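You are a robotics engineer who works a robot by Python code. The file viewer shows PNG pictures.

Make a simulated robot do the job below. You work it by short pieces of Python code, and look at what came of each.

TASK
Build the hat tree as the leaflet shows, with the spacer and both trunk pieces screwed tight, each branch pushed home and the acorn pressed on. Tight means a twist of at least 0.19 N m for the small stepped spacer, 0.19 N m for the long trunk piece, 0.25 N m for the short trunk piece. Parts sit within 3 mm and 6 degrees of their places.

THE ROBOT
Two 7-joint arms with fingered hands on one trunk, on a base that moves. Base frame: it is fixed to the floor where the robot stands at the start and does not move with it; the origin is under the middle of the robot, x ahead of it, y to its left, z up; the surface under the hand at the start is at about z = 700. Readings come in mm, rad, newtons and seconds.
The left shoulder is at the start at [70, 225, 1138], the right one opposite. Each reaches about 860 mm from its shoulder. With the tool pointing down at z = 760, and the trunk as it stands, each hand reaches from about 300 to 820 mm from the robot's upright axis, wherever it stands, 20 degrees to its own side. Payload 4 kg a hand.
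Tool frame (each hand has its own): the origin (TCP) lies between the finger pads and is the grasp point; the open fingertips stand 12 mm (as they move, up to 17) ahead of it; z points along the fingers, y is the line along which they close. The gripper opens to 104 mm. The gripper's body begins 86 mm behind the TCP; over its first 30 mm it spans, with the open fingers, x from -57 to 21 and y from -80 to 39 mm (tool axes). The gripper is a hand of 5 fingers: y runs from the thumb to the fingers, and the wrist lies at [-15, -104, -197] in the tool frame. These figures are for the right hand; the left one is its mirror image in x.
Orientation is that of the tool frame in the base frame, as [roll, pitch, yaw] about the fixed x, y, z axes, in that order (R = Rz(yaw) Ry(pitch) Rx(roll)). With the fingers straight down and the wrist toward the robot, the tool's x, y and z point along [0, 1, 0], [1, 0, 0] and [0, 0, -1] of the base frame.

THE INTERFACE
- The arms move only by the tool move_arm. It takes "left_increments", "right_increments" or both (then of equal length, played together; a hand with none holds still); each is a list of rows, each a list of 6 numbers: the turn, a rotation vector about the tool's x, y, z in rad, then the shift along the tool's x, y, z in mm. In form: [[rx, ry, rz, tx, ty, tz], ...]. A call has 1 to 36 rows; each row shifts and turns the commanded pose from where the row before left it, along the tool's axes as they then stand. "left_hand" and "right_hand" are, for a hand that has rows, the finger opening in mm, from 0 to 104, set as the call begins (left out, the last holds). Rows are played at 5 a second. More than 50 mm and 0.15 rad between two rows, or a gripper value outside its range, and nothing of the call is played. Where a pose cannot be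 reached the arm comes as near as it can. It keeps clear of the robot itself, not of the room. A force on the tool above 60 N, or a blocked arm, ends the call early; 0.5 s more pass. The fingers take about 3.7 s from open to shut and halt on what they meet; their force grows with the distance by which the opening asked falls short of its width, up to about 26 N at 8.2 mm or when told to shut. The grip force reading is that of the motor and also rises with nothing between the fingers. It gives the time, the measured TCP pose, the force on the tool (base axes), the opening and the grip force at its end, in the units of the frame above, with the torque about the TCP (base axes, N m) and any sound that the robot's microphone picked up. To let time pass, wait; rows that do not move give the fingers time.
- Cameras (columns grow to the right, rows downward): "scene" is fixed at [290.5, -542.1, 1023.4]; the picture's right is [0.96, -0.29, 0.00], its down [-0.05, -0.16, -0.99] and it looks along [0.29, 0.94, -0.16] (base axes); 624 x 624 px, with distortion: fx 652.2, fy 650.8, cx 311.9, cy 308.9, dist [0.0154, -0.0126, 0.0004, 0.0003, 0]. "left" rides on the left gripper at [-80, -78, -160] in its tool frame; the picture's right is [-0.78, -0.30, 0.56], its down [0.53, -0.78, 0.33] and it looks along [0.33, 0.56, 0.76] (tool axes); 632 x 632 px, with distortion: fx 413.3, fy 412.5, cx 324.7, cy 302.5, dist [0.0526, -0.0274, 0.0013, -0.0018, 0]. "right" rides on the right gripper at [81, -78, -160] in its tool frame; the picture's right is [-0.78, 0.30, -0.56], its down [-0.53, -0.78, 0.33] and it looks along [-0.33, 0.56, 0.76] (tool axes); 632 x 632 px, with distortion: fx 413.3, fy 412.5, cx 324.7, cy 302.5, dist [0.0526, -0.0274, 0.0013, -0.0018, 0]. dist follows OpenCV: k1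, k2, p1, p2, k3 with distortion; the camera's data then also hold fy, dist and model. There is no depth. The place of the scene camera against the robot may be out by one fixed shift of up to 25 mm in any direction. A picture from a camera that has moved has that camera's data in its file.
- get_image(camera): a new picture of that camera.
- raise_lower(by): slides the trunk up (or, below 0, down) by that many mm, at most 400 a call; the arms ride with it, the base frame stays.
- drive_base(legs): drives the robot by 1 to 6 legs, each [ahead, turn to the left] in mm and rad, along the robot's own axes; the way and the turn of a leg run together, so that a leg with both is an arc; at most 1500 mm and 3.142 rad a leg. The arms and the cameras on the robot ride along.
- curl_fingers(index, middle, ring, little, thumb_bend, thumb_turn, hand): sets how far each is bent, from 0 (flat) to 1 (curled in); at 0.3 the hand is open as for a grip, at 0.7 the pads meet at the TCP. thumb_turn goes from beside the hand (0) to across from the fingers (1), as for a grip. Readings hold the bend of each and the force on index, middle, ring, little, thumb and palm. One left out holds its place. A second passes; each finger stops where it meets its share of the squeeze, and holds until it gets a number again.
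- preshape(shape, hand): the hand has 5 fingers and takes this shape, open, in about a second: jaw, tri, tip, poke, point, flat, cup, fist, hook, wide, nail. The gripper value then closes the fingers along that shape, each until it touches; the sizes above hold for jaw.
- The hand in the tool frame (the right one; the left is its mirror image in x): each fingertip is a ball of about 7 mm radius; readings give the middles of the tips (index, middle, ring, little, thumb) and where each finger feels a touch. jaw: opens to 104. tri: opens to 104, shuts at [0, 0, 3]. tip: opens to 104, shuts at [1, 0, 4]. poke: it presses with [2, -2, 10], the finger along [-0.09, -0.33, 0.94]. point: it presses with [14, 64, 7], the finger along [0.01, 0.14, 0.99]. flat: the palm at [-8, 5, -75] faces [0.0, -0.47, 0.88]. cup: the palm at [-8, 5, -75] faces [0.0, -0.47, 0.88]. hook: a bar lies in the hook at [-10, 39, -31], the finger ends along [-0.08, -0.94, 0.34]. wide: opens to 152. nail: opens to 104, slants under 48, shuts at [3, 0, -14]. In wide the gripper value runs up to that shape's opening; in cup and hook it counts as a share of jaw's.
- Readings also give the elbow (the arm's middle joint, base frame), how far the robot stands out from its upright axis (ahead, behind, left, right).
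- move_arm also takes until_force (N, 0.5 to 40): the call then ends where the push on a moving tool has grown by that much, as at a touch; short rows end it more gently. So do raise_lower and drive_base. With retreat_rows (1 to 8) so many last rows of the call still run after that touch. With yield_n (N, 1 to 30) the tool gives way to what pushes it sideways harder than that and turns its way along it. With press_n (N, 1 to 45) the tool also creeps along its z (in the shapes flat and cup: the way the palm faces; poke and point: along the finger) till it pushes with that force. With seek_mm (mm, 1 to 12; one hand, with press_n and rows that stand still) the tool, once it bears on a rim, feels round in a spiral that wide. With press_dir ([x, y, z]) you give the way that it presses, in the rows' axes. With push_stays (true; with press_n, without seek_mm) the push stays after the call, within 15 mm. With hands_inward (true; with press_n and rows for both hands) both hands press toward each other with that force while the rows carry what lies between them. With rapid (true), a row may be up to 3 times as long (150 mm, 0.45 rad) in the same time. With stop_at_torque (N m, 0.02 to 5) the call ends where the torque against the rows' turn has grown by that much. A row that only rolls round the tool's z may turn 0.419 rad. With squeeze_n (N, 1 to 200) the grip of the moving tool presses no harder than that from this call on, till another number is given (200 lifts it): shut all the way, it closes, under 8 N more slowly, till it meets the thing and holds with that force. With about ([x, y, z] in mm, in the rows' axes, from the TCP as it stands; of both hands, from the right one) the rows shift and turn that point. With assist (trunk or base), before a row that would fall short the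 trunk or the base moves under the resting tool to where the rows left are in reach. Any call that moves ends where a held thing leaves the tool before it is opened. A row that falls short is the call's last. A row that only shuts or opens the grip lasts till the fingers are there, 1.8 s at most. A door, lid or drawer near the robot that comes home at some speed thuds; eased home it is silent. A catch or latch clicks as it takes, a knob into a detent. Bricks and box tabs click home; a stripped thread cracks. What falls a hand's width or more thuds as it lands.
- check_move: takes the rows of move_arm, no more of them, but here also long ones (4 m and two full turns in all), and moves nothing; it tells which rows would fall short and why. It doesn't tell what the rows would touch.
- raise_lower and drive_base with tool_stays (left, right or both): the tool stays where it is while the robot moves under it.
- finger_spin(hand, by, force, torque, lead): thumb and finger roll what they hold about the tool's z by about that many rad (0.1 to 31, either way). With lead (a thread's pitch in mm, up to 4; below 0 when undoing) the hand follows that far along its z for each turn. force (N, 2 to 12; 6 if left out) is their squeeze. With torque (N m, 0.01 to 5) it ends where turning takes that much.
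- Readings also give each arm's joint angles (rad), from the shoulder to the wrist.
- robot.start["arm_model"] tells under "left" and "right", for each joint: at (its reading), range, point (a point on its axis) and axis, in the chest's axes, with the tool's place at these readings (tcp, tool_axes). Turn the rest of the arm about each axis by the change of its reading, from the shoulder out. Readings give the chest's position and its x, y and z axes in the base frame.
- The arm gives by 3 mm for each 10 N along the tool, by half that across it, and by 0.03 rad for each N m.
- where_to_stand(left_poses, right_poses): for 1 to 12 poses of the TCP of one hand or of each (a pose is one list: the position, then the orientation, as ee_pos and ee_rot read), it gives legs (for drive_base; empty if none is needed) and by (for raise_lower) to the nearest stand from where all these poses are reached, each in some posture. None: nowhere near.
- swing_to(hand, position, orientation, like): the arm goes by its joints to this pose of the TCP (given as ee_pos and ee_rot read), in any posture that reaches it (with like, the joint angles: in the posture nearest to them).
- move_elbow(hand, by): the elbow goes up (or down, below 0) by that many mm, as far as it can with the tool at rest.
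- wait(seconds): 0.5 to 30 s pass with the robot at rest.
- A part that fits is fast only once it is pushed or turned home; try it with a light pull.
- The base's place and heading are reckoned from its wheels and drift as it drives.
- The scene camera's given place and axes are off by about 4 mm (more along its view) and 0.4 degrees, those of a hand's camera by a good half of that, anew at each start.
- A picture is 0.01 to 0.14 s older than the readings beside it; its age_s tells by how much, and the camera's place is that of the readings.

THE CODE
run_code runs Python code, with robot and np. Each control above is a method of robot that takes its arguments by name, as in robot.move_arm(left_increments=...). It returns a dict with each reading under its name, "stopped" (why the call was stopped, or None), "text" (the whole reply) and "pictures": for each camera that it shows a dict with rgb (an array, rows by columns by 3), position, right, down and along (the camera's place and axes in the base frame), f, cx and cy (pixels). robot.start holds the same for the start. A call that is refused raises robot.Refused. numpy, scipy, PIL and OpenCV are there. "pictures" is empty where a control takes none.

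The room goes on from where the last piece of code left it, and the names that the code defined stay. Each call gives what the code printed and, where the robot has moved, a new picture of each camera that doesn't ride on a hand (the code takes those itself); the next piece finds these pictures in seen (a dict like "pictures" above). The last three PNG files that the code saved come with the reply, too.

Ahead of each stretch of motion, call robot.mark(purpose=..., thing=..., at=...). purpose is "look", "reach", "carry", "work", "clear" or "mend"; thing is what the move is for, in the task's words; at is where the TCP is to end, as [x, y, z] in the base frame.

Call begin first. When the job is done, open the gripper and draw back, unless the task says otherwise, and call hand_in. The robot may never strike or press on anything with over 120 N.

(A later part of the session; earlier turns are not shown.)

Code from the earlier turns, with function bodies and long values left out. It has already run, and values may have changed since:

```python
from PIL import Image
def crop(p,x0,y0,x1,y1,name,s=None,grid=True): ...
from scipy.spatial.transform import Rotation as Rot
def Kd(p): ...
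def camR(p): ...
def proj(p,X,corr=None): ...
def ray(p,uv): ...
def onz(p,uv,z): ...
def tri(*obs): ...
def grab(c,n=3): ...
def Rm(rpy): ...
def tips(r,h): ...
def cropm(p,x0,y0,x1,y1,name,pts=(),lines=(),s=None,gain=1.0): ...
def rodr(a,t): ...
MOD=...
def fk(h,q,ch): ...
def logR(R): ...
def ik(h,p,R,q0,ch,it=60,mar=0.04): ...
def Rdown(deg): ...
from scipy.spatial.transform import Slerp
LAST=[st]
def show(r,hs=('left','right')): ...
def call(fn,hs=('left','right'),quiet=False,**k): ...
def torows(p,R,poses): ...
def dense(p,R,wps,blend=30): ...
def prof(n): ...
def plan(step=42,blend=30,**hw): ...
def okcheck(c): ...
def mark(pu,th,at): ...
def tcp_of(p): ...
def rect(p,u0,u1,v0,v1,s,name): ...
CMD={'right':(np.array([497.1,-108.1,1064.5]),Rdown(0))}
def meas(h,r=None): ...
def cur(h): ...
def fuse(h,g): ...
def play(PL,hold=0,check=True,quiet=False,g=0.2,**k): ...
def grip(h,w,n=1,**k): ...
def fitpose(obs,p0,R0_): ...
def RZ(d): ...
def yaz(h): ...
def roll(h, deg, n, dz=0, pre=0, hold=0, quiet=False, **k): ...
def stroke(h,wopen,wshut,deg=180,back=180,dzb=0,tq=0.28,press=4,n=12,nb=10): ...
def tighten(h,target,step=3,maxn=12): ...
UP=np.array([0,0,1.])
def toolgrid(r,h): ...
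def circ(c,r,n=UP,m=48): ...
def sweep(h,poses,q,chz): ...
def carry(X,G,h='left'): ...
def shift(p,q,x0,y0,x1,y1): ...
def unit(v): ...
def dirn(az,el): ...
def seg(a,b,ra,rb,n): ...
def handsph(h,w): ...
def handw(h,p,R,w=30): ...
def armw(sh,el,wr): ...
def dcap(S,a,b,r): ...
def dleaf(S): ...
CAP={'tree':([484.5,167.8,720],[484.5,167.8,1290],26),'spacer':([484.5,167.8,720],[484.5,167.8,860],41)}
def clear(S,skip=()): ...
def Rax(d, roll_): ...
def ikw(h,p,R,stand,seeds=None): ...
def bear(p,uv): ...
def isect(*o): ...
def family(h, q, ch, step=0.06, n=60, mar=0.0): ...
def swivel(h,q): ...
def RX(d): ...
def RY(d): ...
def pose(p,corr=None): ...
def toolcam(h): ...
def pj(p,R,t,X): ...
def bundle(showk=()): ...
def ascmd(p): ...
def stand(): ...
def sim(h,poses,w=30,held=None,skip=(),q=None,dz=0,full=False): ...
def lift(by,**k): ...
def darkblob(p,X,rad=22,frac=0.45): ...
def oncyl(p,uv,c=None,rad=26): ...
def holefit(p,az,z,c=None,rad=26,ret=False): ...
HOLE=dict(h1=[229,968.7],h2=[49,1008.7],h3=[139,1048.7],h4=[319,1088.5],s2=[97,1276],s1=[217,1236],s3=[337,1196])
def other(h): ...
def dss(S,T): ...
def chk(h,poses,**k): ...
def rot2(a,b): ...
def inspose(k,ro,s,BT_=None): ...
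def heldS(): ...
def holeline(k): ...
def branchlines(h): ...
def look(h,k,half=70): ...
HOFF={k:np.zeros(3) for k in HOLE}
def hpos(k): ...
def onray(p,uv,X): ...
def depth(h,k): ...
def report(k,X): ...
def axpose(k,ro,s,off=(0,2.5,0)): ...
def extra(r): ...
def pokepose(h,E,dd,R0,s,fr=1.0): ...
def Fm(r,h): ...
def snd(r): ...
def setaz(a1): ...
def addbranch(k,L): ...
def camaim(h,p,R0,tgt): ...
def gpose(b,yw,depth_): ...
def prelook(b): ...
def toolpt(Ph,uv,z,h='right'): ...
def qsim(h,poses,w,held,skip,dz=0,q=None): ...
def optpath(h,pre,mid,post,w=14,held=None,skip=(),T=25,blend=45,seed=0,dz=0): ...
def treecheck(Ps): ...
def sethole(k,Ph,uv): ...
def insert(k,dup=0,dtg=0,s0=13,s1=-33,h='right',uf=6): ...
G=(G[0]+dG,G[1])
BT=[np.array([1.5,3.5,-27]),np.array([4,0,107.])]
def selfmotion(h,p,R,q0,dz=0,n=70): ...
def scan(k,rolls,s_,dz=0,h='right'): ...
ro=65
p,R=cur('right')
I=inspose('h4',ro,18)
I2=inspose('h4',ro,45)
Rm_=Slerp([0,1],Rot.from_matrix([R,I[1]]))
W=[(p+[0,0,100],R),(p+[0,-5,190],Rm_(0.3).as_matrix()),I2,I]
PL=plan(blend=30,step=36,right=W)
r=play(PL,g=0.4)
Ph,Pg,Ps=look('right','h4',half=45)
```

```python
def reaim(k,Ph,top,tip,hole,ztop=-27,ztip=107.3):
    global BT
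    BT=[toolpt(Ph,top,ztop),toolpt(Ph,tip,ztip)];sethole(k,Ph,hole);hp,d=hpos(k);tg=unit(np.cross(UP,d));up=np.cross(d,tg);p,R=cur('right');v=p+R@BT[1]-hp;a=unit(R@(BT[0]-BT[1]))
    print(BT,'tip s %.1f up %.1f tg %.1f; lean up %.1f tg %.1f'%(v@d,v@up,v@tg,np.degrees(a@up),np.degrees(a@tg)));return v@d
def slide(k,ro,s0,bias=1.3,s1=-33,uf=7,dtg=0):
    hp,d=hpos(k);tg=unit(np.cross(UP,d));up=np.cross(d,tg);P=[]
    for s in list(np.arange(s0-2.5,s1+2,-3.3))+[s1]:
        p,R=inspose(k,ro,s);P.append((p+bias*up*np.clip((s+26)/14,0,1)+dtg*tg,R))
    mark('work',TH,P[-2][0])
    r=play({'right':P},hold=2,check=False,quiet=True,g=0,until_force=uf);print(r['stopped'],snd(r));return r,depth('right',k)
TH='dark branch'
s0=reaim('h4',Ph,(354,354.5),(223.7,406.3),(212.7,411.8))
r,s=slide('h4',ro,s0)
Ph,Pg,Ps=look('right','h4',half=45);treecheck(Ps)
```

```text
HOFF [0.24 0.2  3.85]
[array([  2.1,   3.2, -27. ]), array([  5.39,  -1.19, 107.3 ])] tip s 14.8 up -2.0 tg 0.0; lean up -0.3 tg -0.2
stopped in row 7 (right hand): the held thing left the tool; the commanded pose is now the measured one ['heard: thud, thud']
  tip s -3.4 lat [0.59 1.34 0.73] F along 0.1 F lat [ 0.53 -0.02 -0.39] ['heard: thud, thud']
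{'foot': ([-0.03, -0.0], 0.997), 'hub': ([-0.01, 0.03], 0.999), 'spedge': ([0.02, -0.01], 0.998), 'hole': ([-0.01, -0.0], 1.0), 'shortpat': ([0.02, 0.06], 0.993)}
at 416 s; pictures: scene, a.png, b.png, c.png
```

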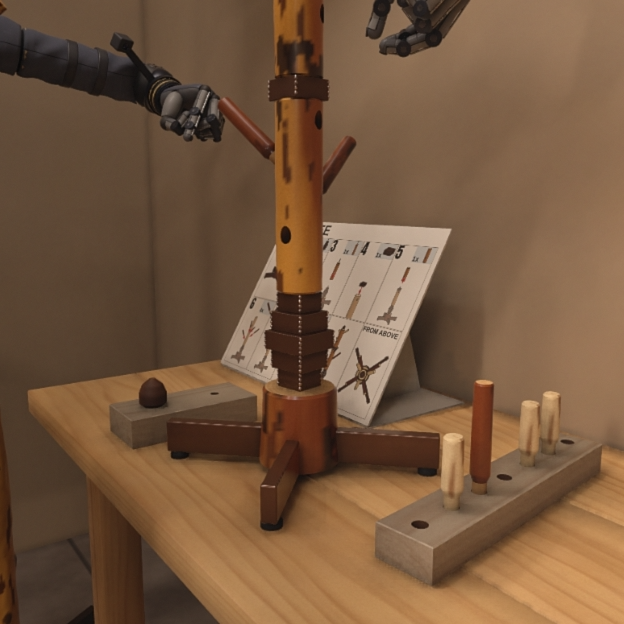

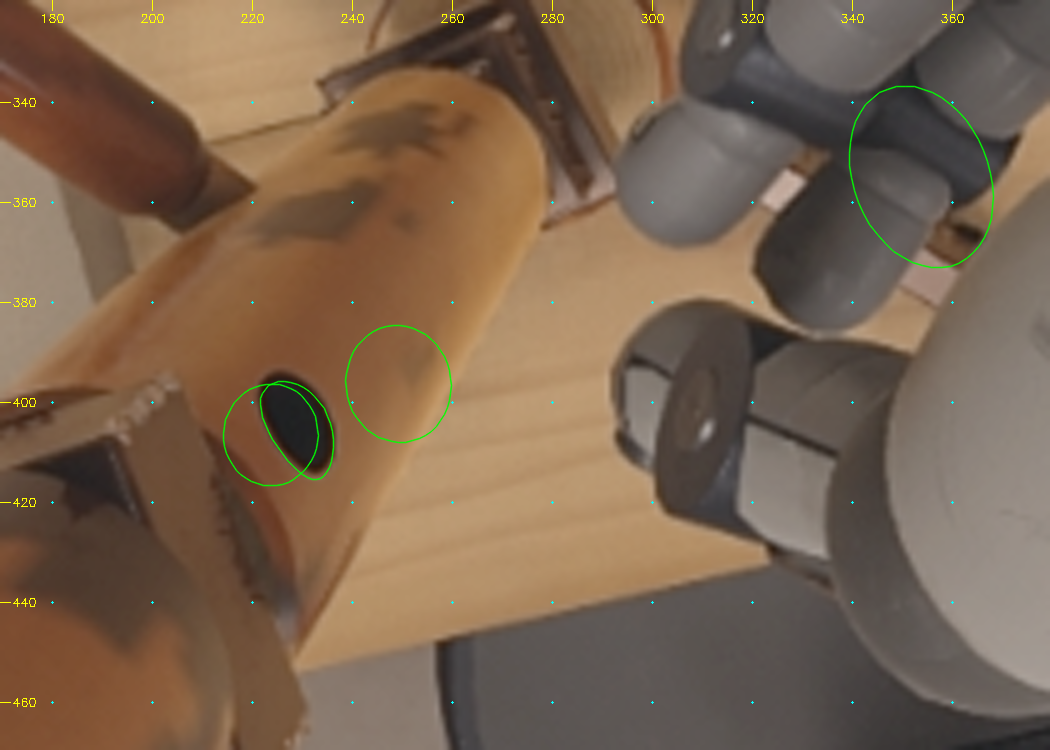

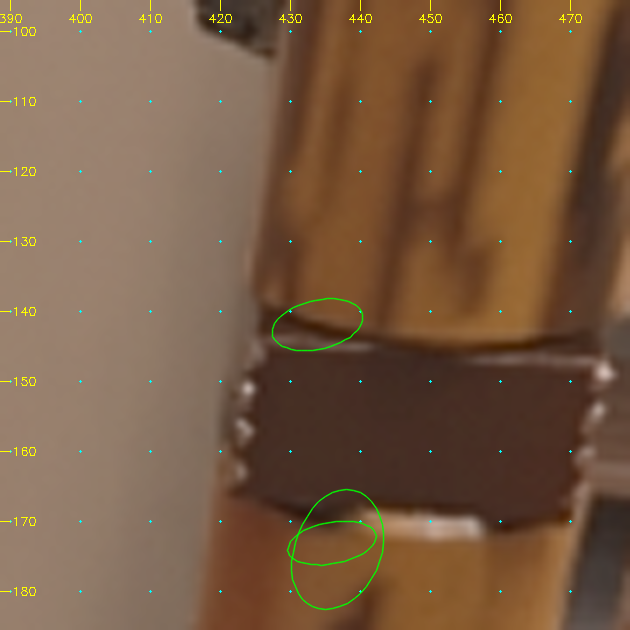

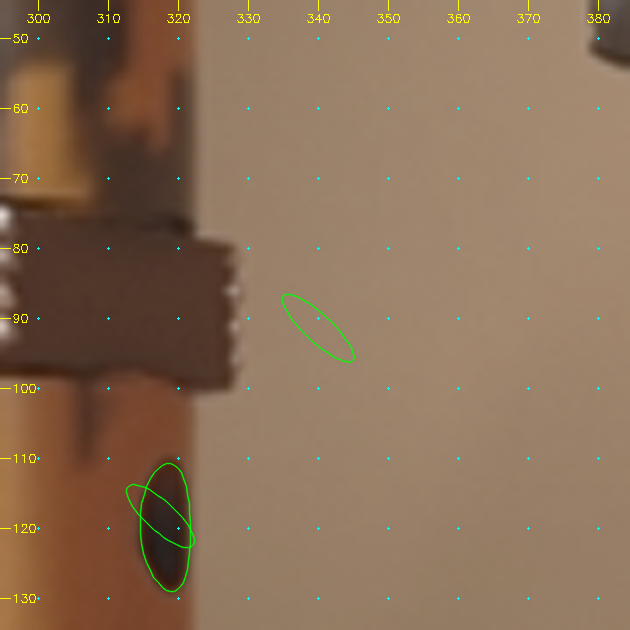

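```python
print(LAST[0]['text'])
S60=grab('scene');L60=grab('left');R60=grab('right')
for p_,n in ((S60,'a.png'),(L60,'b.png'),(R60,'c.png')):
    Image.fromarray((255*(p_['rgb']/255.)**0.75).astype(np.uint8)).resize((1264,1264),Image.BICUBIC).save(n)
```

```text
time: 414.9
left_ee_pos: [399.6, 464.5, 1096.5]
left_ee_rot: [2.741, 0.693, 0.717]
left_wrist_force: [-0.2, 0.5, 0.6]
left_wrist_torque: [0.0, 0.04, 0.01]
left_opening: 0.1
left_grip_force: 0.0
left_shape: poke
left_bend: [0.71, 0.93, 0.95, 0.96, 1.0, 1.0]
left_finger forces: [0.0, 0.0, 0.0, 0.0, 0.1, 0.0]
left_fingertips: [[-2.9, 1.9, 3.2], [9.1, -2.7, -47.7], [25.4, -7.1, -55.7], [37.1, -9.1, -60.8], [-5.7, -3.4, -41.2]]
left_joint angles: [0.834, 1.115, -0.962, 1.251, 2.496, -1.429, -0.92]
left_elbow: [75.8, 561.1, 1249.2]
right_ee_pos: [548.4, 86.3, 1163.1]
right_ee_rot: [-2.388, -0.303, 1.007]
right_wrist_force: [0.6, -0.1, -0.3]
right_wrist_torque: [-0.06, -0.05, 0.03]
right_opening: 4.0
right_grip_force: 0.0
right_shape: tri
right_bend: [0.7, 0.7, 0.97, 0.98, 0.7, 1.0]
right_finger forces: [0.1, 0.0, 0.0, 0.0, 0.0, 0.0]
right_fingertips: [[7.7, 8.0, 2.1], [-9.0, 7.8, 2.6], [-23.8, -6.8, -58.2], [-36.1, -7.3, -64.5], [-1.3, -4.8, 1.6]]
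right_joint angles: [1.607, 0.827, -1.567, 1.951, 1.569, -1.271, 2.012]
right_elbow: [497.0, -319.1, 1355.7]
right joints allow a turn about the tool's z of: [1.92, -4.363]
trunk travel left (down, up): [-844.0, 96.0]
robot x, y, heading: [61.7, 10.8, 0.342]
stands out: [564.0, 270.0, 584.0, 519.0]
chest position: [59.6, 10.1, 1348.9]
chest axes: [[0.9438, 0.3304, -0.0002], [-0.3304, 0.9438, 0.0], [0.0001, 0.0, 1.0]]
heard: thud, thud
stopped in row 7 (right hand): the held thing left the tool; the commanded pose is now the measured one
at 416 s; pictures: a.png, b.png, c.png
```

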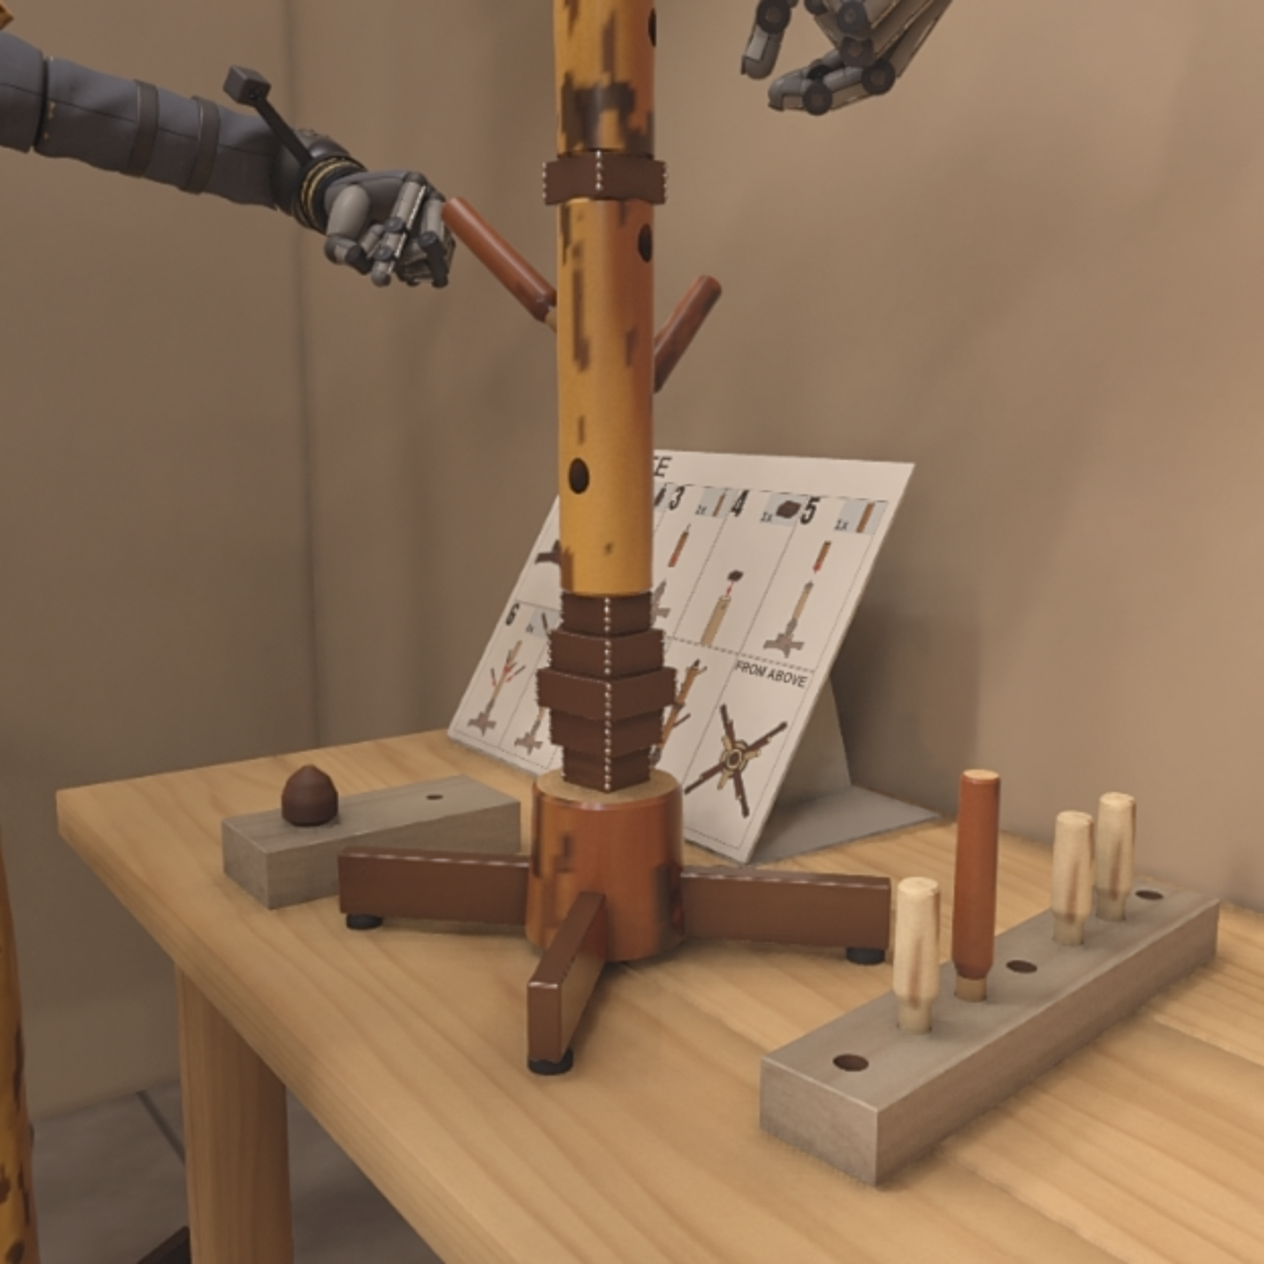

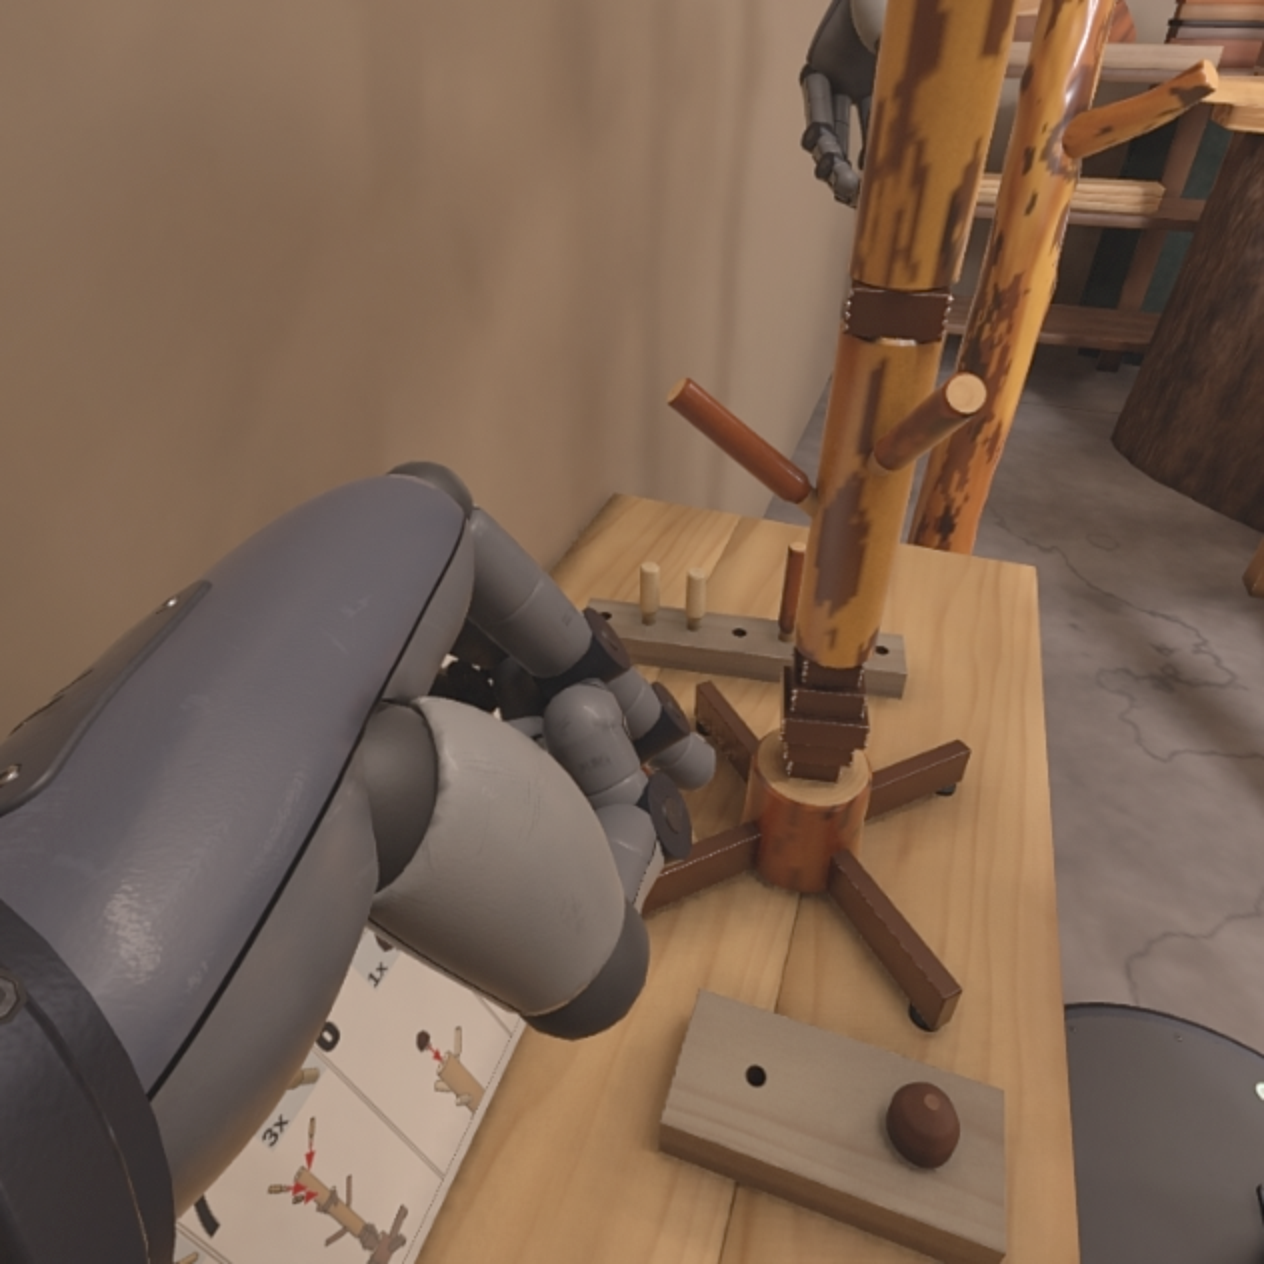

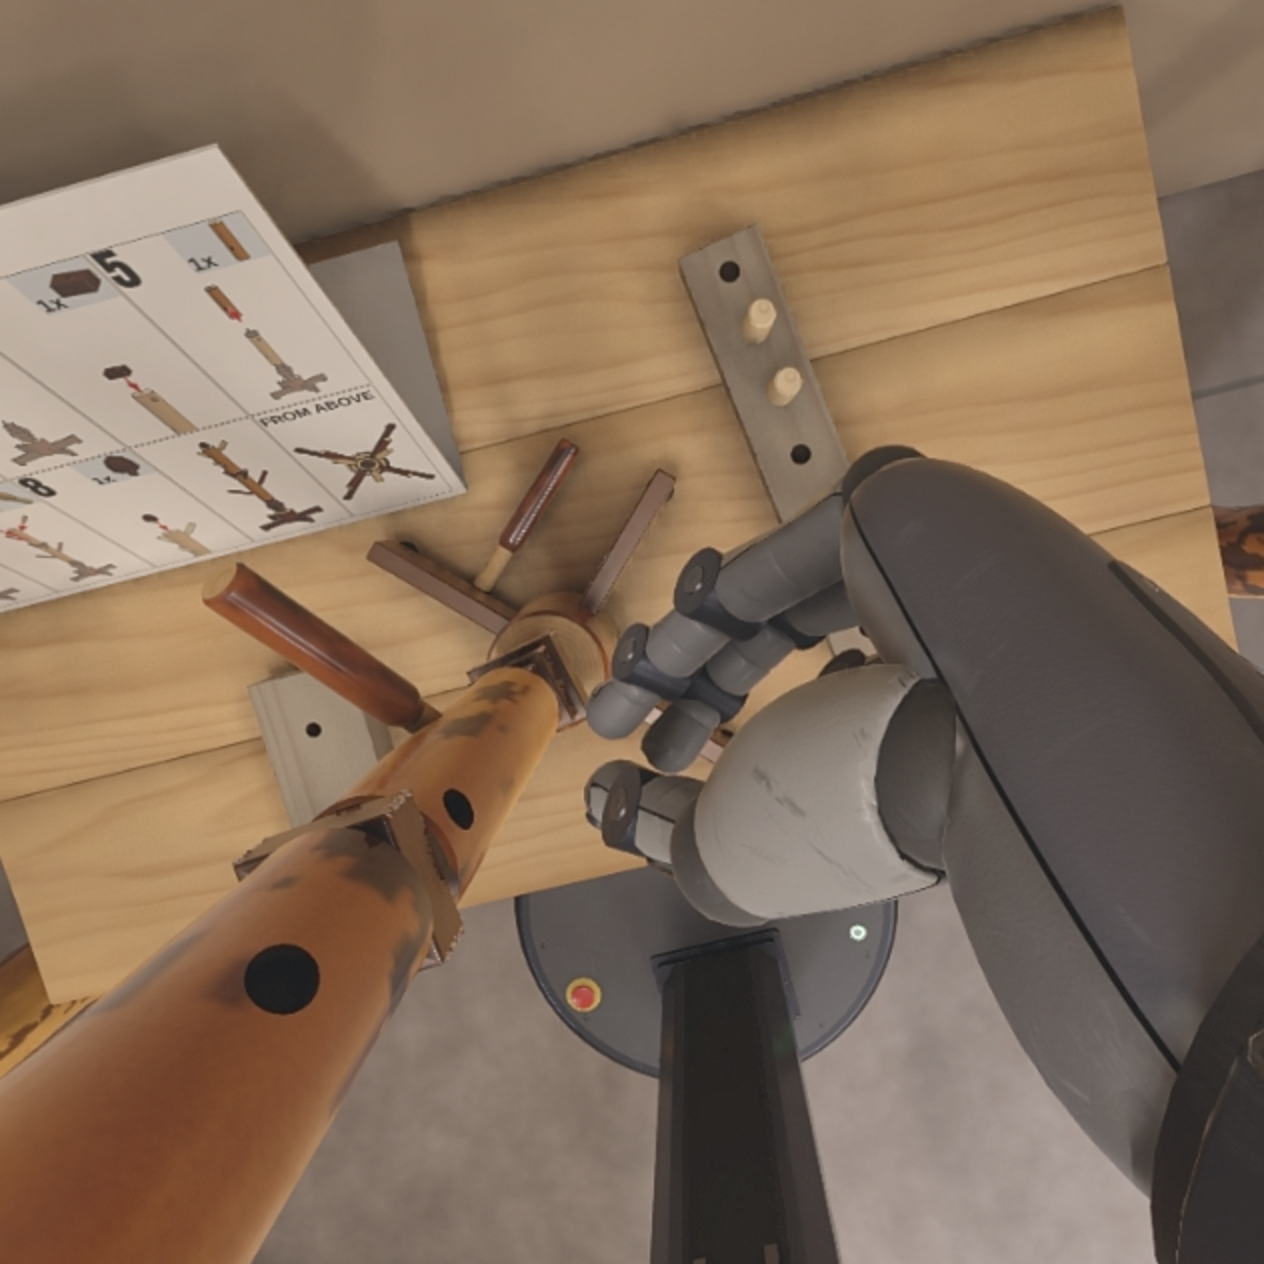

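```python
R61=ascmd(grab('right'));print(shift(R60,R61,235,215,295,300))
cropm(R61,215,205,315,305,'a.png',gain=1.2,s=10)
Et=onz(R61,(284.3,222),710);Ep=onz(R61,(240.8,293),711);print(Et,Ep,np.linalg.norm(Et-Ep),np.degrees(np.arctan2(*(Ep-Et)[1::-1])))
print({k:CAP[k] for k in ('spacer','leg64','leg334','ls','lsb','lsb2')})
print(holefit(R61,*HOLE['s3'])[:2],holefit(R61,*HOLE['h4'])[:2])
print(onz(R61,(232.5,245),703),onz(R61,(199,121),703))
```

```text
(array([-0.,  0.]), 1.0)
[648.18 170.69 710.  ] [533.91 231.71 711.  ] 129.54656638359205 151.89837421350762
{'spacer': (array([485. , 166.5, 720. ]), array([485. , 166.5, 850. ]), 41), 'leg64': (array([485. , 166.5, 738. ]), array([552.95, 305.81, 738.  ]), 11), 'leg334': (array([485. , 166.5, 738. ]), array([624.31,  98.55, 738.  ]), 11), 'ls': (array([ 30., 748.,   0.]), array([  30.,  748., 1700.]), 48), 'lsb': (array([  30.,  748., 1260.]), array([ 124.96,  743.21, 1334.39]), 25), 'lsb2': (array([  30.,  748., 1110.]), array([ -69.95,  671.29, 1182.45]), 28)}
az 328.8 z 1195.9 w 14.5 h 19.5 el 42.3
az 310.8 z 1087.8 w 14.3 h 18.9 el 41.1
(np.float64(328.7870213498586), np.float64(1195.8665377299264)) (np.float64(310.78428000532875), np.float64(1087.7685147369043))
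[607.31 250.28 703.  ] [787.66 308.4  703.  ]
at 416 s; pictures: a.png
```

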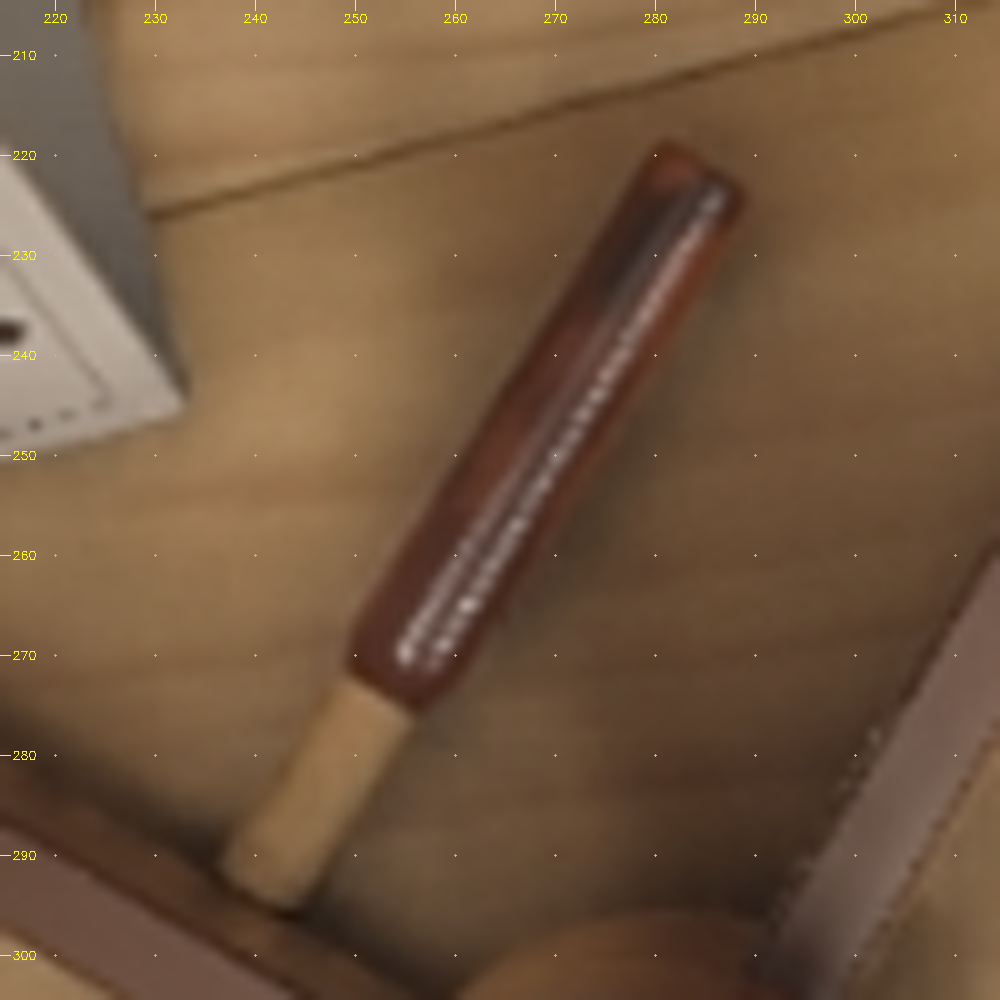

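```python
Et=onz(R61,(285,221.3),710);Es=onz(R61,(252.7,273.5),711);e1=unit(Es-Et);e1[2]=0;azb=np.degrees(np.arctan2(e1[1],e1[0]));print(Et,Es,np.linalg.norm(Es-Et),azb)
def fpose(a,phi,psi):
    R=Rdown(azb-90)@RX(-psi)@RY(phi);c=Et+a*e1;c[2]=710.3;return c-R@np.array([0,1,1.0]),R
for a in (24,32):
    for phi in (0,8,14):
        for psi in (0,6):
            p_,R_=fpose(a,phi,psi);Hs=handw('right',p_,R_,36);T=np.array([[9,12,3.8],[-9,12,3.5],[0,-12,1.8]])@R_.T+p_
            print(a,phi,psi,R_[:,2],'spacer %.0f tree %.0f leg %.0f leaf %.0f'%(dcap(Hs,*CAP['spacer']),dcap(Hs,*CAP['tree']),dcap(Hs,*CAP['leg334']),dleaf(Hs)),T[:,2],p_+R_@[86,-87,-172],p_+R_@[-15,-104,-197])
def Rperp(d,beta):
    # tool x against d; z horizontal CCW-tangent at beta 0, down/outward at +90
    x=-unit(d);t=unit(np.cross(UP,d));u=np.cross(t,d);z=t*np.cos(np.radians(beta))+u*np.sin(np.radians(beta));return np.array([x,np.cross(z,x),z]).T
for k in ('h4','h1'):
  HOFF[k]=np.zeros(3);hp,d=hpos(k)
  for be in range(-180,180,30):
    R_=Rperp(d,be);p_=hp+100*d;O=[x for x in selfmotion('right',p_,R_,LAST[0]['right_joint angles'],-100) if x[0]>0.08]
    if not O: continue
    b=max(O,key=lambda x:x[0]);print(k,be,'sw',sorted(set(int(x[1]//15*15) for x in O)),'best %.2f sw %d'%b[:2],b[2],'el',b[3][3].round(),'wr',b[3][5].round(),clear(armw(b[3][1],b[3][3],b[3][5])),clear(handw('right',hp+80*d,R_,36)))
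```

```text
[649.31 169.69 710.  ] [565.81 214.76 711.  ] 94.89471386377937 151.64091616207853
24 0 0 [ 0.  0. -1.] spacer -19 tree -17 leg 17 leaf 28 [707.5 707.8 709.5] [510.71 144.5  883.3 ] [591.52  81.56 908.3 ]
24 0 6 [ 0.05  0.09 -0.99] spacer -19 tree -10 leg 12 leaf 31 [708.67 708.96 708.15] [502.35 129.01 873.15] [581.96  63.86 896.24]
24 8 0 [-0.12  0.07 -0.99] spacer 7 tree 7 leg 17 leaf 32 [708.78 706.57 709.51] [532.64 132.66 893.59] [615.64  68.54 904.29]
24 8 6 [-0.07  0.16 -0.98] spacer 6 tree 12 leg 12 leaf 35 [709.94 707.74 708.15] [523.77 116.23 883.38] [606.28  51.21 892.25]
24 14 0 [-0.21  0.11 -0.97] spacer 26 tree 27 leg 16 leaf 35 [709.76 705.7  709.52] [549.79 123.4  898.97] [633.28  59.02 898.79]
24 14 6 [-0.16  0.2  -0.96] spacer 25 tree 31 leg 11 leaf 38 [710.91 706.87 708.17] [540.65 106.47 888.73] [624.19  42.19 886.78]
32 0 0 [ 0.  0. -1.] spacer -24 tree -25 leg 17 leaf 23 [707.5 707.8 709.5] [503.67 148.3  883.3 ] [584.48  85.36 908.3 ]
32 0 6 [ 0.05  0.09 -0.99] spacer -24 tree -16 leg 12 leaf 26 [708.67 708.96 708.15] [495.31 132.81 873.15] [574.92  67.66 896.24]
32 8 0 [-0.12  0.07 -0.99] spacer 1 tree -0 leg 17 leaf 26 [708.78 706.57 709.51] [525.6  136.46 893.59] [608.6   72.34 904.29]
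32 8 6 [-0.07  0.16 -0.98] spacer -1 tree 5 leg 12 leaf 30 [709.94 707.74 708.15] [516.73 120.03 883.38] [599.24  55.01 892.25]
32 14 0 [-0.21  0.11 -0.97] spacer 19 tree 19 leg 17 leaf 29 [709.76 705.7  709.52] [542.75 127.2  898.97] [626.24  62.82 898.79]
32 14 6 [-0.16  0.2  -0.96] spacer 18 tree 23 leg 12 leaf 32 [710.91 706.87 708.17] [533.61 110.27 888.73] [617.15  45.99 886.78]
h4 -60 sw [-30, -15, 0, 15, 75, 90, 105] best 0.26 sw 94 [ 1.12  0.67 -1.65  1.33 -2.58 -1.75  2.58] el [ 492. -278. 1131.] wr [ 644.  -40. 1000.] (81, 'rsb') (35, 'collar')
h4 -30 sw [-30, -15, 0, 15, 60, 75, 90, 105, 120] best 0.66 sw 104 [ 1.26  0.93 -1.91  1.84 -2.18 -1.28  2.27] el [ 472. -353. 1179.] wr [ 544.  -93. 1025.] (-1, 'rsb') (30, 'tree')
h4 0 sw [0, 15, 30, 45, 60, 75, 90, 105] best 0.24 sw 58 [ 0.22  0.85 -0.62  2.27 -1.91 -0.26  1.87] el [ 341. -385. 1032.] wr [ 447.  -99. 1088.] (150, 'rsb') (21, 'tree')
h4 90 sw [90, 105, 120, 135, 150, 165] best 0.43 sw 129 [ 2.26  0.24 -2.01  2.08  1.24 -1.54  1.19] el [ 462. -154. 1449.] wr [ 391.  116. 1312.] (42, 'tree') (-25, 'tree')
h4 120 sw [105, 120, 135, 150] best 0.39 sw 139 [ 2.28  0.01 -2.16  1.61  1.79 -1.62  0.91] el [ 440.  -83. 1455.] wr [ 467.  201. 1331.] (-13, 'tree') (-42, 'tree')
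h4 150 sw [135, 150] best 0.11 sw 154 [ 2.15 -0.23 -2.46  1.08  2.22 -1.88  0.61] el [ 431.   -6. 1410.] wr [ 567.  253. 1306.] (-9, 'tree') (11, 'tree')
h1 -180 sw [30, 45, 60, 75, 90, 105] best 0.53 sw 79 [ 1.11  0.77 -1.36  1.79  2.34 -1.4   2.46] el [ 485. -308. 1142.] wr [ 578.  -12. 1123.] (50, 'rsb') (30, 'tree')
h1 -150 sw [0, 15, 30, 45, 60, 75, 120] best 0.58 sw 59 [ 0.41  0.76 -0.74  1.89  2.28 -1.26  2.42] el [ 379. -348. 1028.] wr [ 536.  -80. 1039.] (139, 'rsb') (37, 'tree')
h1 -120 sw [-30, -15, 0, 15, 30, 45, 60, 90, 105, 120] best 0.58 sw 24 [-0.15  0.33 -0.22  1.93  2.13 -1.3   2.4 ] el [ 208. -285.  936.] wr [ 457. -101.  957.] (154, 'b1') (44, 'tree')
h1 -90 sw [-45, -30, -15, 0, 15, 60, 75, 90, 105] best 0.60 sw 92 [ 0.79  0.75 -1.94  1.91 -2.23 -1.2   0.64] el [ 436. -321. 1065.] wr [363. -68. 899.] (95, 'rsb') (46, 'tree')
h1 -60 sw [-60, -45, 0, 15, 30, 45, 60, 75] best 0.65 sw 43 [ 0.31  0.51 -1.52  1.83 -2.21 -1.33  0.51] el [ 335. -285.  966.] wr [278.   8. 880.] (149, 'leg244') (37, 'tree')
h1 -30 sw [-30, -15, 0, 15, 30] best 0.54 sw 6 [ 0.02  0.15 -1.22  1.72 -2.26 -1.47  0.49] el [ 222. -203.  920.] wr [226. 108. 905.] (191, 'spacer') (30, 'tree')
h1 0 sw [-30, -15, 0] best 0.23 sw -2 [ 0.04 -0.17 -1.15  1.59 -2.13 -1.78  0.39] el [ 196. -103.  927.] wr [220. 204. 968.] (202, 'tree') (21, 'tree')
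h1 90 sw [120, 135] best 0.14 sw 138 [ 1.99 -0.23 -2.23  1.47  2.31 -1.86  2.29] el [ 449.    4. 1367.] wr [ 435.  260. 1192.] (-23, 'tree') (-25, 'tree')
h1 120 sw [90, 105, 120, 135, 150] best 0.36 sw 130 [ 1.96  0.07 -2.21  1.55  2.49 -1.64  2.27] el [ 495.  -85. 1365.] wr [ 519.  184. 1211.] (-32, 'tree') (-42, 'tree')
h1 150 sw [60, 75, 90, 105, 120] best 0.46 sw 101 [ 1.63  0.5  -1.84  1.67  2.4  -1.54  2.42] el [ 528. -214. 1261.] wr [ 572.   84. 1186.] (54, 'tree') (11, 'tree')
at 416 s; pictures: none, as the robot has not moved
```

```python
FG=fpose(24,11,4);p,R=cur('right');hp,d=hpos('h4')
P1=(FG[0]+[35,-25,185],FG[1]);Rm_=Slerp([0,1],Rot.from_matrix([R,FG[1]]))
W=[(np.array([640,50,1110.]),Rm_(0.3).as_matrix()),(P1[0]+[10,-25,70],Rm_(0.9).as_matrix()),P1]
PL=plan(blend=40,right=W);o_=chk('right',PL['right'],w=36,full=True)
sv=dict(CMD);CMD['right']=(P1[0]-[0,0,115],P1[1]);PL2=plan(step=20,right=[(FG[0]+[0,0,30],FG[1]),FG]);CMD.update(sv)
o2=sim('right',PL2['right'],w=36,q=o_[-1]['q'],dz=-115,full=True)
print([clear(o_[-1]['S']-[0,0,z,0]) for z in (0,40,80,115)],clear(other('right')-[0,0,115,0]))
if min(x['hand'][0] for x in o_)>35 and min(x['arm'][0] for x in o_)>40 and max(x['err'] for x in o_+o2)<1 and min(clear(o_[-1]['S']-[0,0,z,0])[0] for z in (0,40,80,115))>25:
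    mark('mend','dark branch',P1[0]-[0,0,115])
    r=play(PL,right_hand=38,g=0.5);r=lift(-115);print(r['right_elbow'])
    Ph=ascmd(grab('right'));Ps=grab('scene');Pg=grab('left')
    u=proj(Ph,Et+50*e1);cropm(Ph,u[0]-150,u[1]-150,u[0]+150,u[1]+150,'a.png',[Et,Es],[[Et,Et+134*e1]],gain=1.3,s=4)
    Image.fromarray(Pg['rgb']).resize((1000,1000),Image.BICUBIC).save('b.png')
```

```text
[ 558.07   82.47 1157.49] e0 m0.59 (60, 'tree') (61, 'rs') (999, '') [ 499. -319. 1355.] [ 1.6   0.83 -1.57  1.92  1.55 -1.25  1.93]
[ 577.41   74.8  1146.28] e0 m0.64 (78, 'collar') (59, 'rs') (999, '') [ 497. -323. 1349.] [ 1.57  0.85 -1.58  1.88  1.53 -1.21  1.78]
[ 601.59   65.22 1132.27] e0 m0.70 (98, 'collar') (58, 'rs') (999, '') [ 496. -327. 1342.] [ 1.54  0.86 -1.58  1.81  1.51 -1.16  1.58]
[ 624.59   56.84 1117.96] e0 m0.78 (120, 'collar') (57, 'rs') (999, '') [ 495. -328. 1335.] [ 1.51  0.86 -1.59  1.74  1.5  -1.1   1.38]
[ 639.65   56.51 1101.66] e0 m0.83 (133, 'collar') (59, 'rs') (999, '') [ 496. -325. 1326.] [ 1.48  0.85 -1.59  1.68  1.49 -1.03  1.22]
[ 646.12   64.91 1083.22] e0 m0.87 (129, 'tree') (63, 'rs') (999, '') [ 499. -317. 1317.] [ 1.44  0.82 -1.6   1.64  1.46 -0.96  1.09]
[ 650.45   75.48 1064.24] e0 m0.91 (118, 'tree') (69, 'rs') (999, '') [ 502. -307. 1307.] [ 1.4   0.79 -1.61  1.61  1.44 -0.89  0.97]
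[ 654.79   86.04 1045.27] e0 m0.95 (108, 'tree') (74, 'rsb') (999, '') [ 504. -297. 1297.] [ 1.37  0.76 -1.61  1.56  1.42 -0.83  0.84]
[ 659.13   96.61 1026.29] e0 m0.95 (99, 'tree') (78, 'rsb') (999, '') [ 506. -286. 1286.] [ 1.33  0.72 -1.62  1.51  1.42 -0.76  0.69]
[ 663.46  107.17 1007.32] e0 m0.95 (92, 'tree') (84, 'rsb') (999, '') [ 508. -275. 1275.] [ 1.3   0.68 -1.62  1.45  1.44 -0.7   0.53]
[667.8  117.74 988.34] e0 m0.95 (87, 'tree') (92, 'rsb') (999, '') [ 508. -262. 1263.] [ 1.26  0.64 -1.62  1.38  1.47 -0.64  0.35]
[670.2  128.91 965.57] e0 m0.96 (79, 'collar') (102, 'rsb') (999, '') [ 507. -248. 1248.] [ 1.21  0.59 -1.61  1.31  1.52 -0.59  0.16]
[668.15 141.47 934.08] e0 m0.93 (67, 'collar') (115, 'rsb') (999, '') [ 503. -231. 1228.] [ 1.15  0.53 -1.6   1.22  1.56 -0.53 -0.03]
[664.49 150.97 907.66] e0 m0.88 (63, 'collar') (128, 'rsb') (999, '') [ 498. -217. 1211.] [ 1.1   0.48 -1.58  1.14  1.6  -0.5  -0.17]
[662.85 155.06 896.21] e0 m0.85 (62, 'tree') (135, 'rsb') (999, '') [ 495. -210. 1203.] [ 1.07  0.45 -1.57  1.1   1.62 -0.49 -0.24]
right 15 rows: err 0.0 margin 0.59 hand (60, 'tree') arm (57, 'rs') held (999, '') elbow [ 495. -210. 1203.] sw 87 [ 1.07  0.45 -1.57  1.1   1.62 -0.49 -0.24]
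  other arm 350
   every row is in reach
[657.57 158.84 775.17] e0 m0.85 (36, 'leg334') (88, 'b2') (999, '') [ 494. -207. 1085.] [ 1.06  0.44 -1.58  1.1   1.61 -0.47 -0.22]
[646.99 166.39 763.08] e0 m0.82 (31, 'leg334') (78, 'b2') (999, '') [ 491. -201. 1079.] [ 1.05  0.42 -1.6   1.1   1.57 -0.44 -0.18]
[638.03 172.79 750.13] e0 m0.80 (26, 'leg334') (69, 'b2') (999, '') [ 488. -195. 1073.] [ 1.03  0.4  -1.61  1.08  1.55 -0.42 -0.16]
[631.37 177.55 735.95] e0 m0.77 (21, 'leg334') (58, 'b2') (999, '') [ 484. -188. 1065.] [ 1.01  0.37 -1.62  1.05  1.55 -0.4  -0.17]
[627.85 180.06 720.08] e0 m0.75 (16, 'leg334') (46, 'b2') (999, '') [ 478. -180. 1055.] [ 0.97  0.34 -1.6   1.    1.58 -0.38 -0.23]
[627.85 180.06 711.21] e0 m0.73 (13, 'leg334') (39, 'b2') (999, '') [ 474. -176. 1049.] [ 0.95  0.33 -1.59  0.96  1.61 -0.38 -0.28]
right 6 rows: err 0.0 margin 0.73 hand (13, 'leg334') arm (39, 'b2') held (999, '') elbow [ 474. -176. 1049.] sw 85 [ 0.95  0.33 -1.59  0.96  1.61 -0.38 -0.28]
[(62, 'tree'), (62, 'tree'), (62, 'tree'), (39, 'leg334')] (97, 'ls')
t 419.5 stopped: None
  right [662.2, 157.5, 895.5] z [-0.135, 0.152, -0.979] yaz 61.6 F [0.7, 0.3, -0.3] T [-0.03, -0.03, 0.02] open 37.1 grip 0.0 ff [0.0, 0.0, 0.0, 0.0, 0.1, 0.1]
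   {"right joints allow a turn about the tool's z of": [0.0, 0.0]}
   meas-cmd [-0.65  2.44 -0.71] [ 0.09 -0.01 -0.03]
t 421.4 stopped: None
  left [400.4, 463.8, 980.7] z [-0.187, -0.681, -0.708] yaz -33.8 F [-0.1, 0.9, 0.7] T [-0.01, 0.01, -0.03] open 0.1 grip 0.1 ff [0.1, 0.1, 0.1, 0.0, 0.0, 0.0]
  right [661.2, 156.0, 781.5] z [-0.138, 0.152, -0.979] yaz 61.4 F [0.1, -0.3, -0.2] T [0.0, -0.02, -0.03] open 37.1 grip 0.1 ff [0.0, 0.0, 0.0, 0.1, 0.1, 0.0]
   meas-cmd right [-1.33 -0.28  0.65]
   meas-cmd left [-0.4  -1.2   0.05]
[496.3, -212.3, 1085.0]
at 421 s; pictures: scene, a.png, b.png
```

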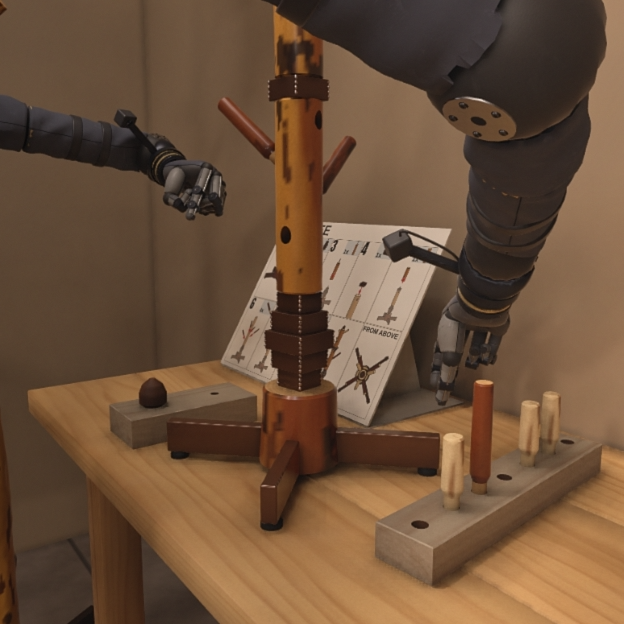

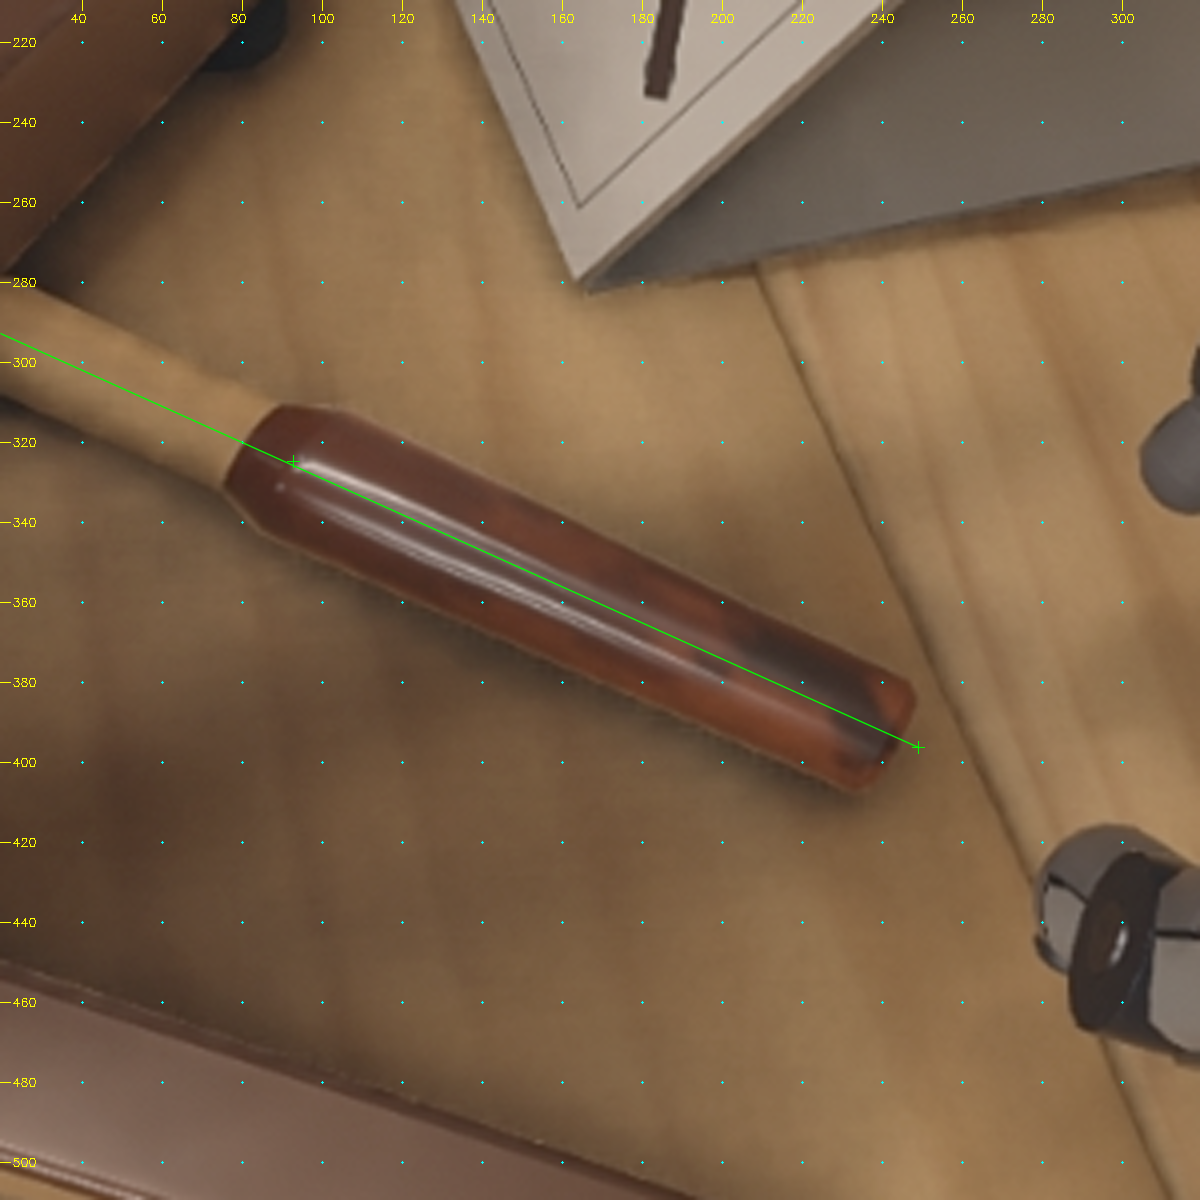

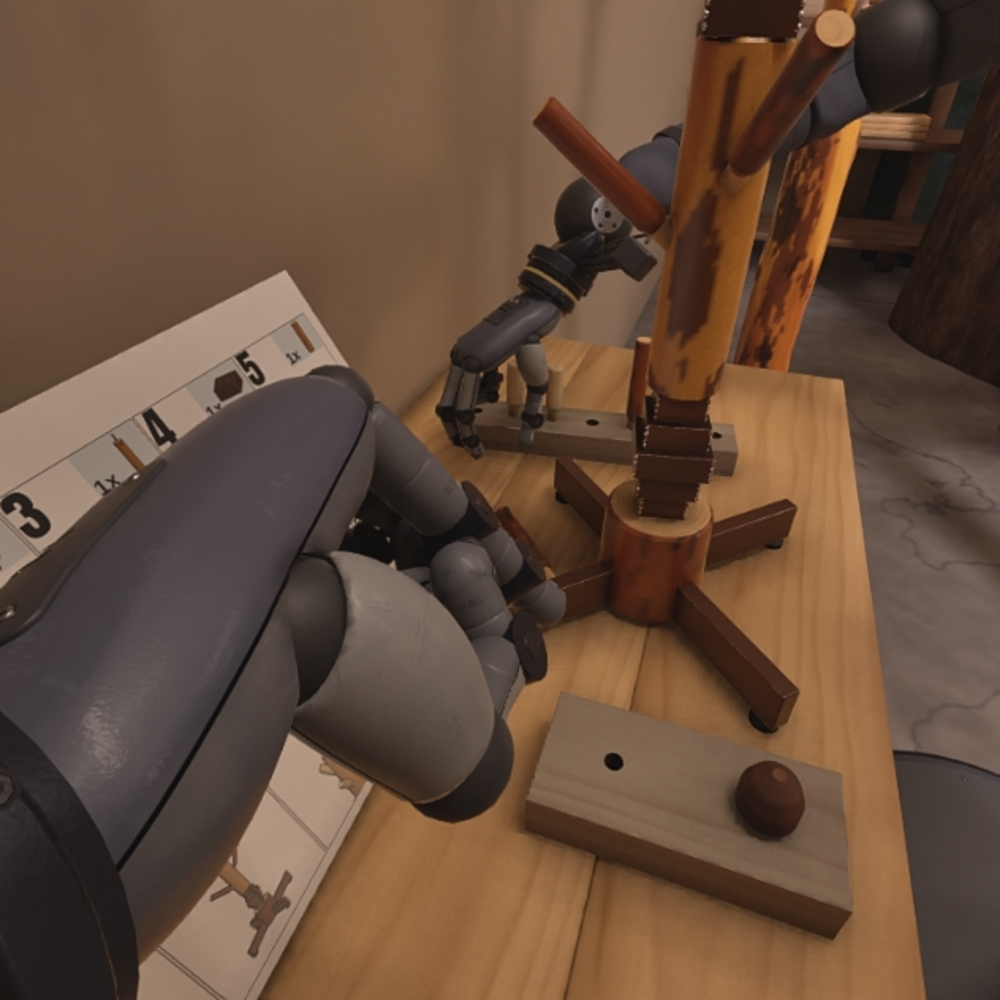

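```python
RL1=Ph
Et=onz(Ph,(241.5,394),709.8);Es=onz(Ph,(83,321),711);e1=unit(Es-Et);e1[2]=0;azb=np.degrees(np.arctan2(e1[1],e1[0]));print(Et,Es,np.linalg.norm(Es-Et),azb)
FG=fpose(23,11,4);Hs=handw('right',*FG,36);print('spacer %.0f tree %.0f leg %.0f leaf %.0f'%(dcap(Hs,*CAP['spacer']),dcap(Hs,*CAP['tree']),dcap(Hs,*CAP['leg334']),dleaf(Hs)))
mark('mend','dark branch',FG[0])
r=play(plan(step=14,right=[(FG[0]+[0,0,28],FG[1])]),right_hand=33)
Ph=ascmd(grab('right'));Ps=grab('scene');Pg=grab('left');RL2=Ph
Image.fromarray((255*(Ph['rgb']/255.)**0.8).astype(np.uint8)).resize((1264,1264),Image.BICUBIC).save('c.png')
u=proj(Ph,Et+40*e1);cropm(Ph,u[0]-120,u[1]-120,u[0]+120,u[1]+120,'a.png',[Et,Es],[[Et,Et+134*e1]],gain=1.3,s=4)
p,R=cur('right');u=proj(Pg,p+R@[86,-87,-172]);cropm(Pg,u[0]-70,u[1]-70,u[0]+70,u[1]+70,'b.png',[p+R@[86,-87,-172]],gain=1.3,s=6)
```

```text
[644.94 171.41 709.8 ] [561.13 216.87 711.  ] 95.35217006355715 151.52409163765157
spacer 12 tree 16 leg 13 leaf 33
t 423.2 stopped: None
  right [625.4, 181.4, 739.4] z [-0.139, 0.156, -0.978] yaz 62.0 F [-0.2, -0.5, -0.2] T [0.01, 0.01, 0.0] open 34.4 grip 0.1 ff [0.1, 0.0, 0.0, 0.0, 0.1, 0.0]
   {"right joints allow a turn about the tool's z of": [0.0, 0.0]}
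   meas-cmd [1.01 0.05 0.19] [0.37 0.16 0.46]
at 423 s; pictures: scene, c.png, a.png, b.png
```

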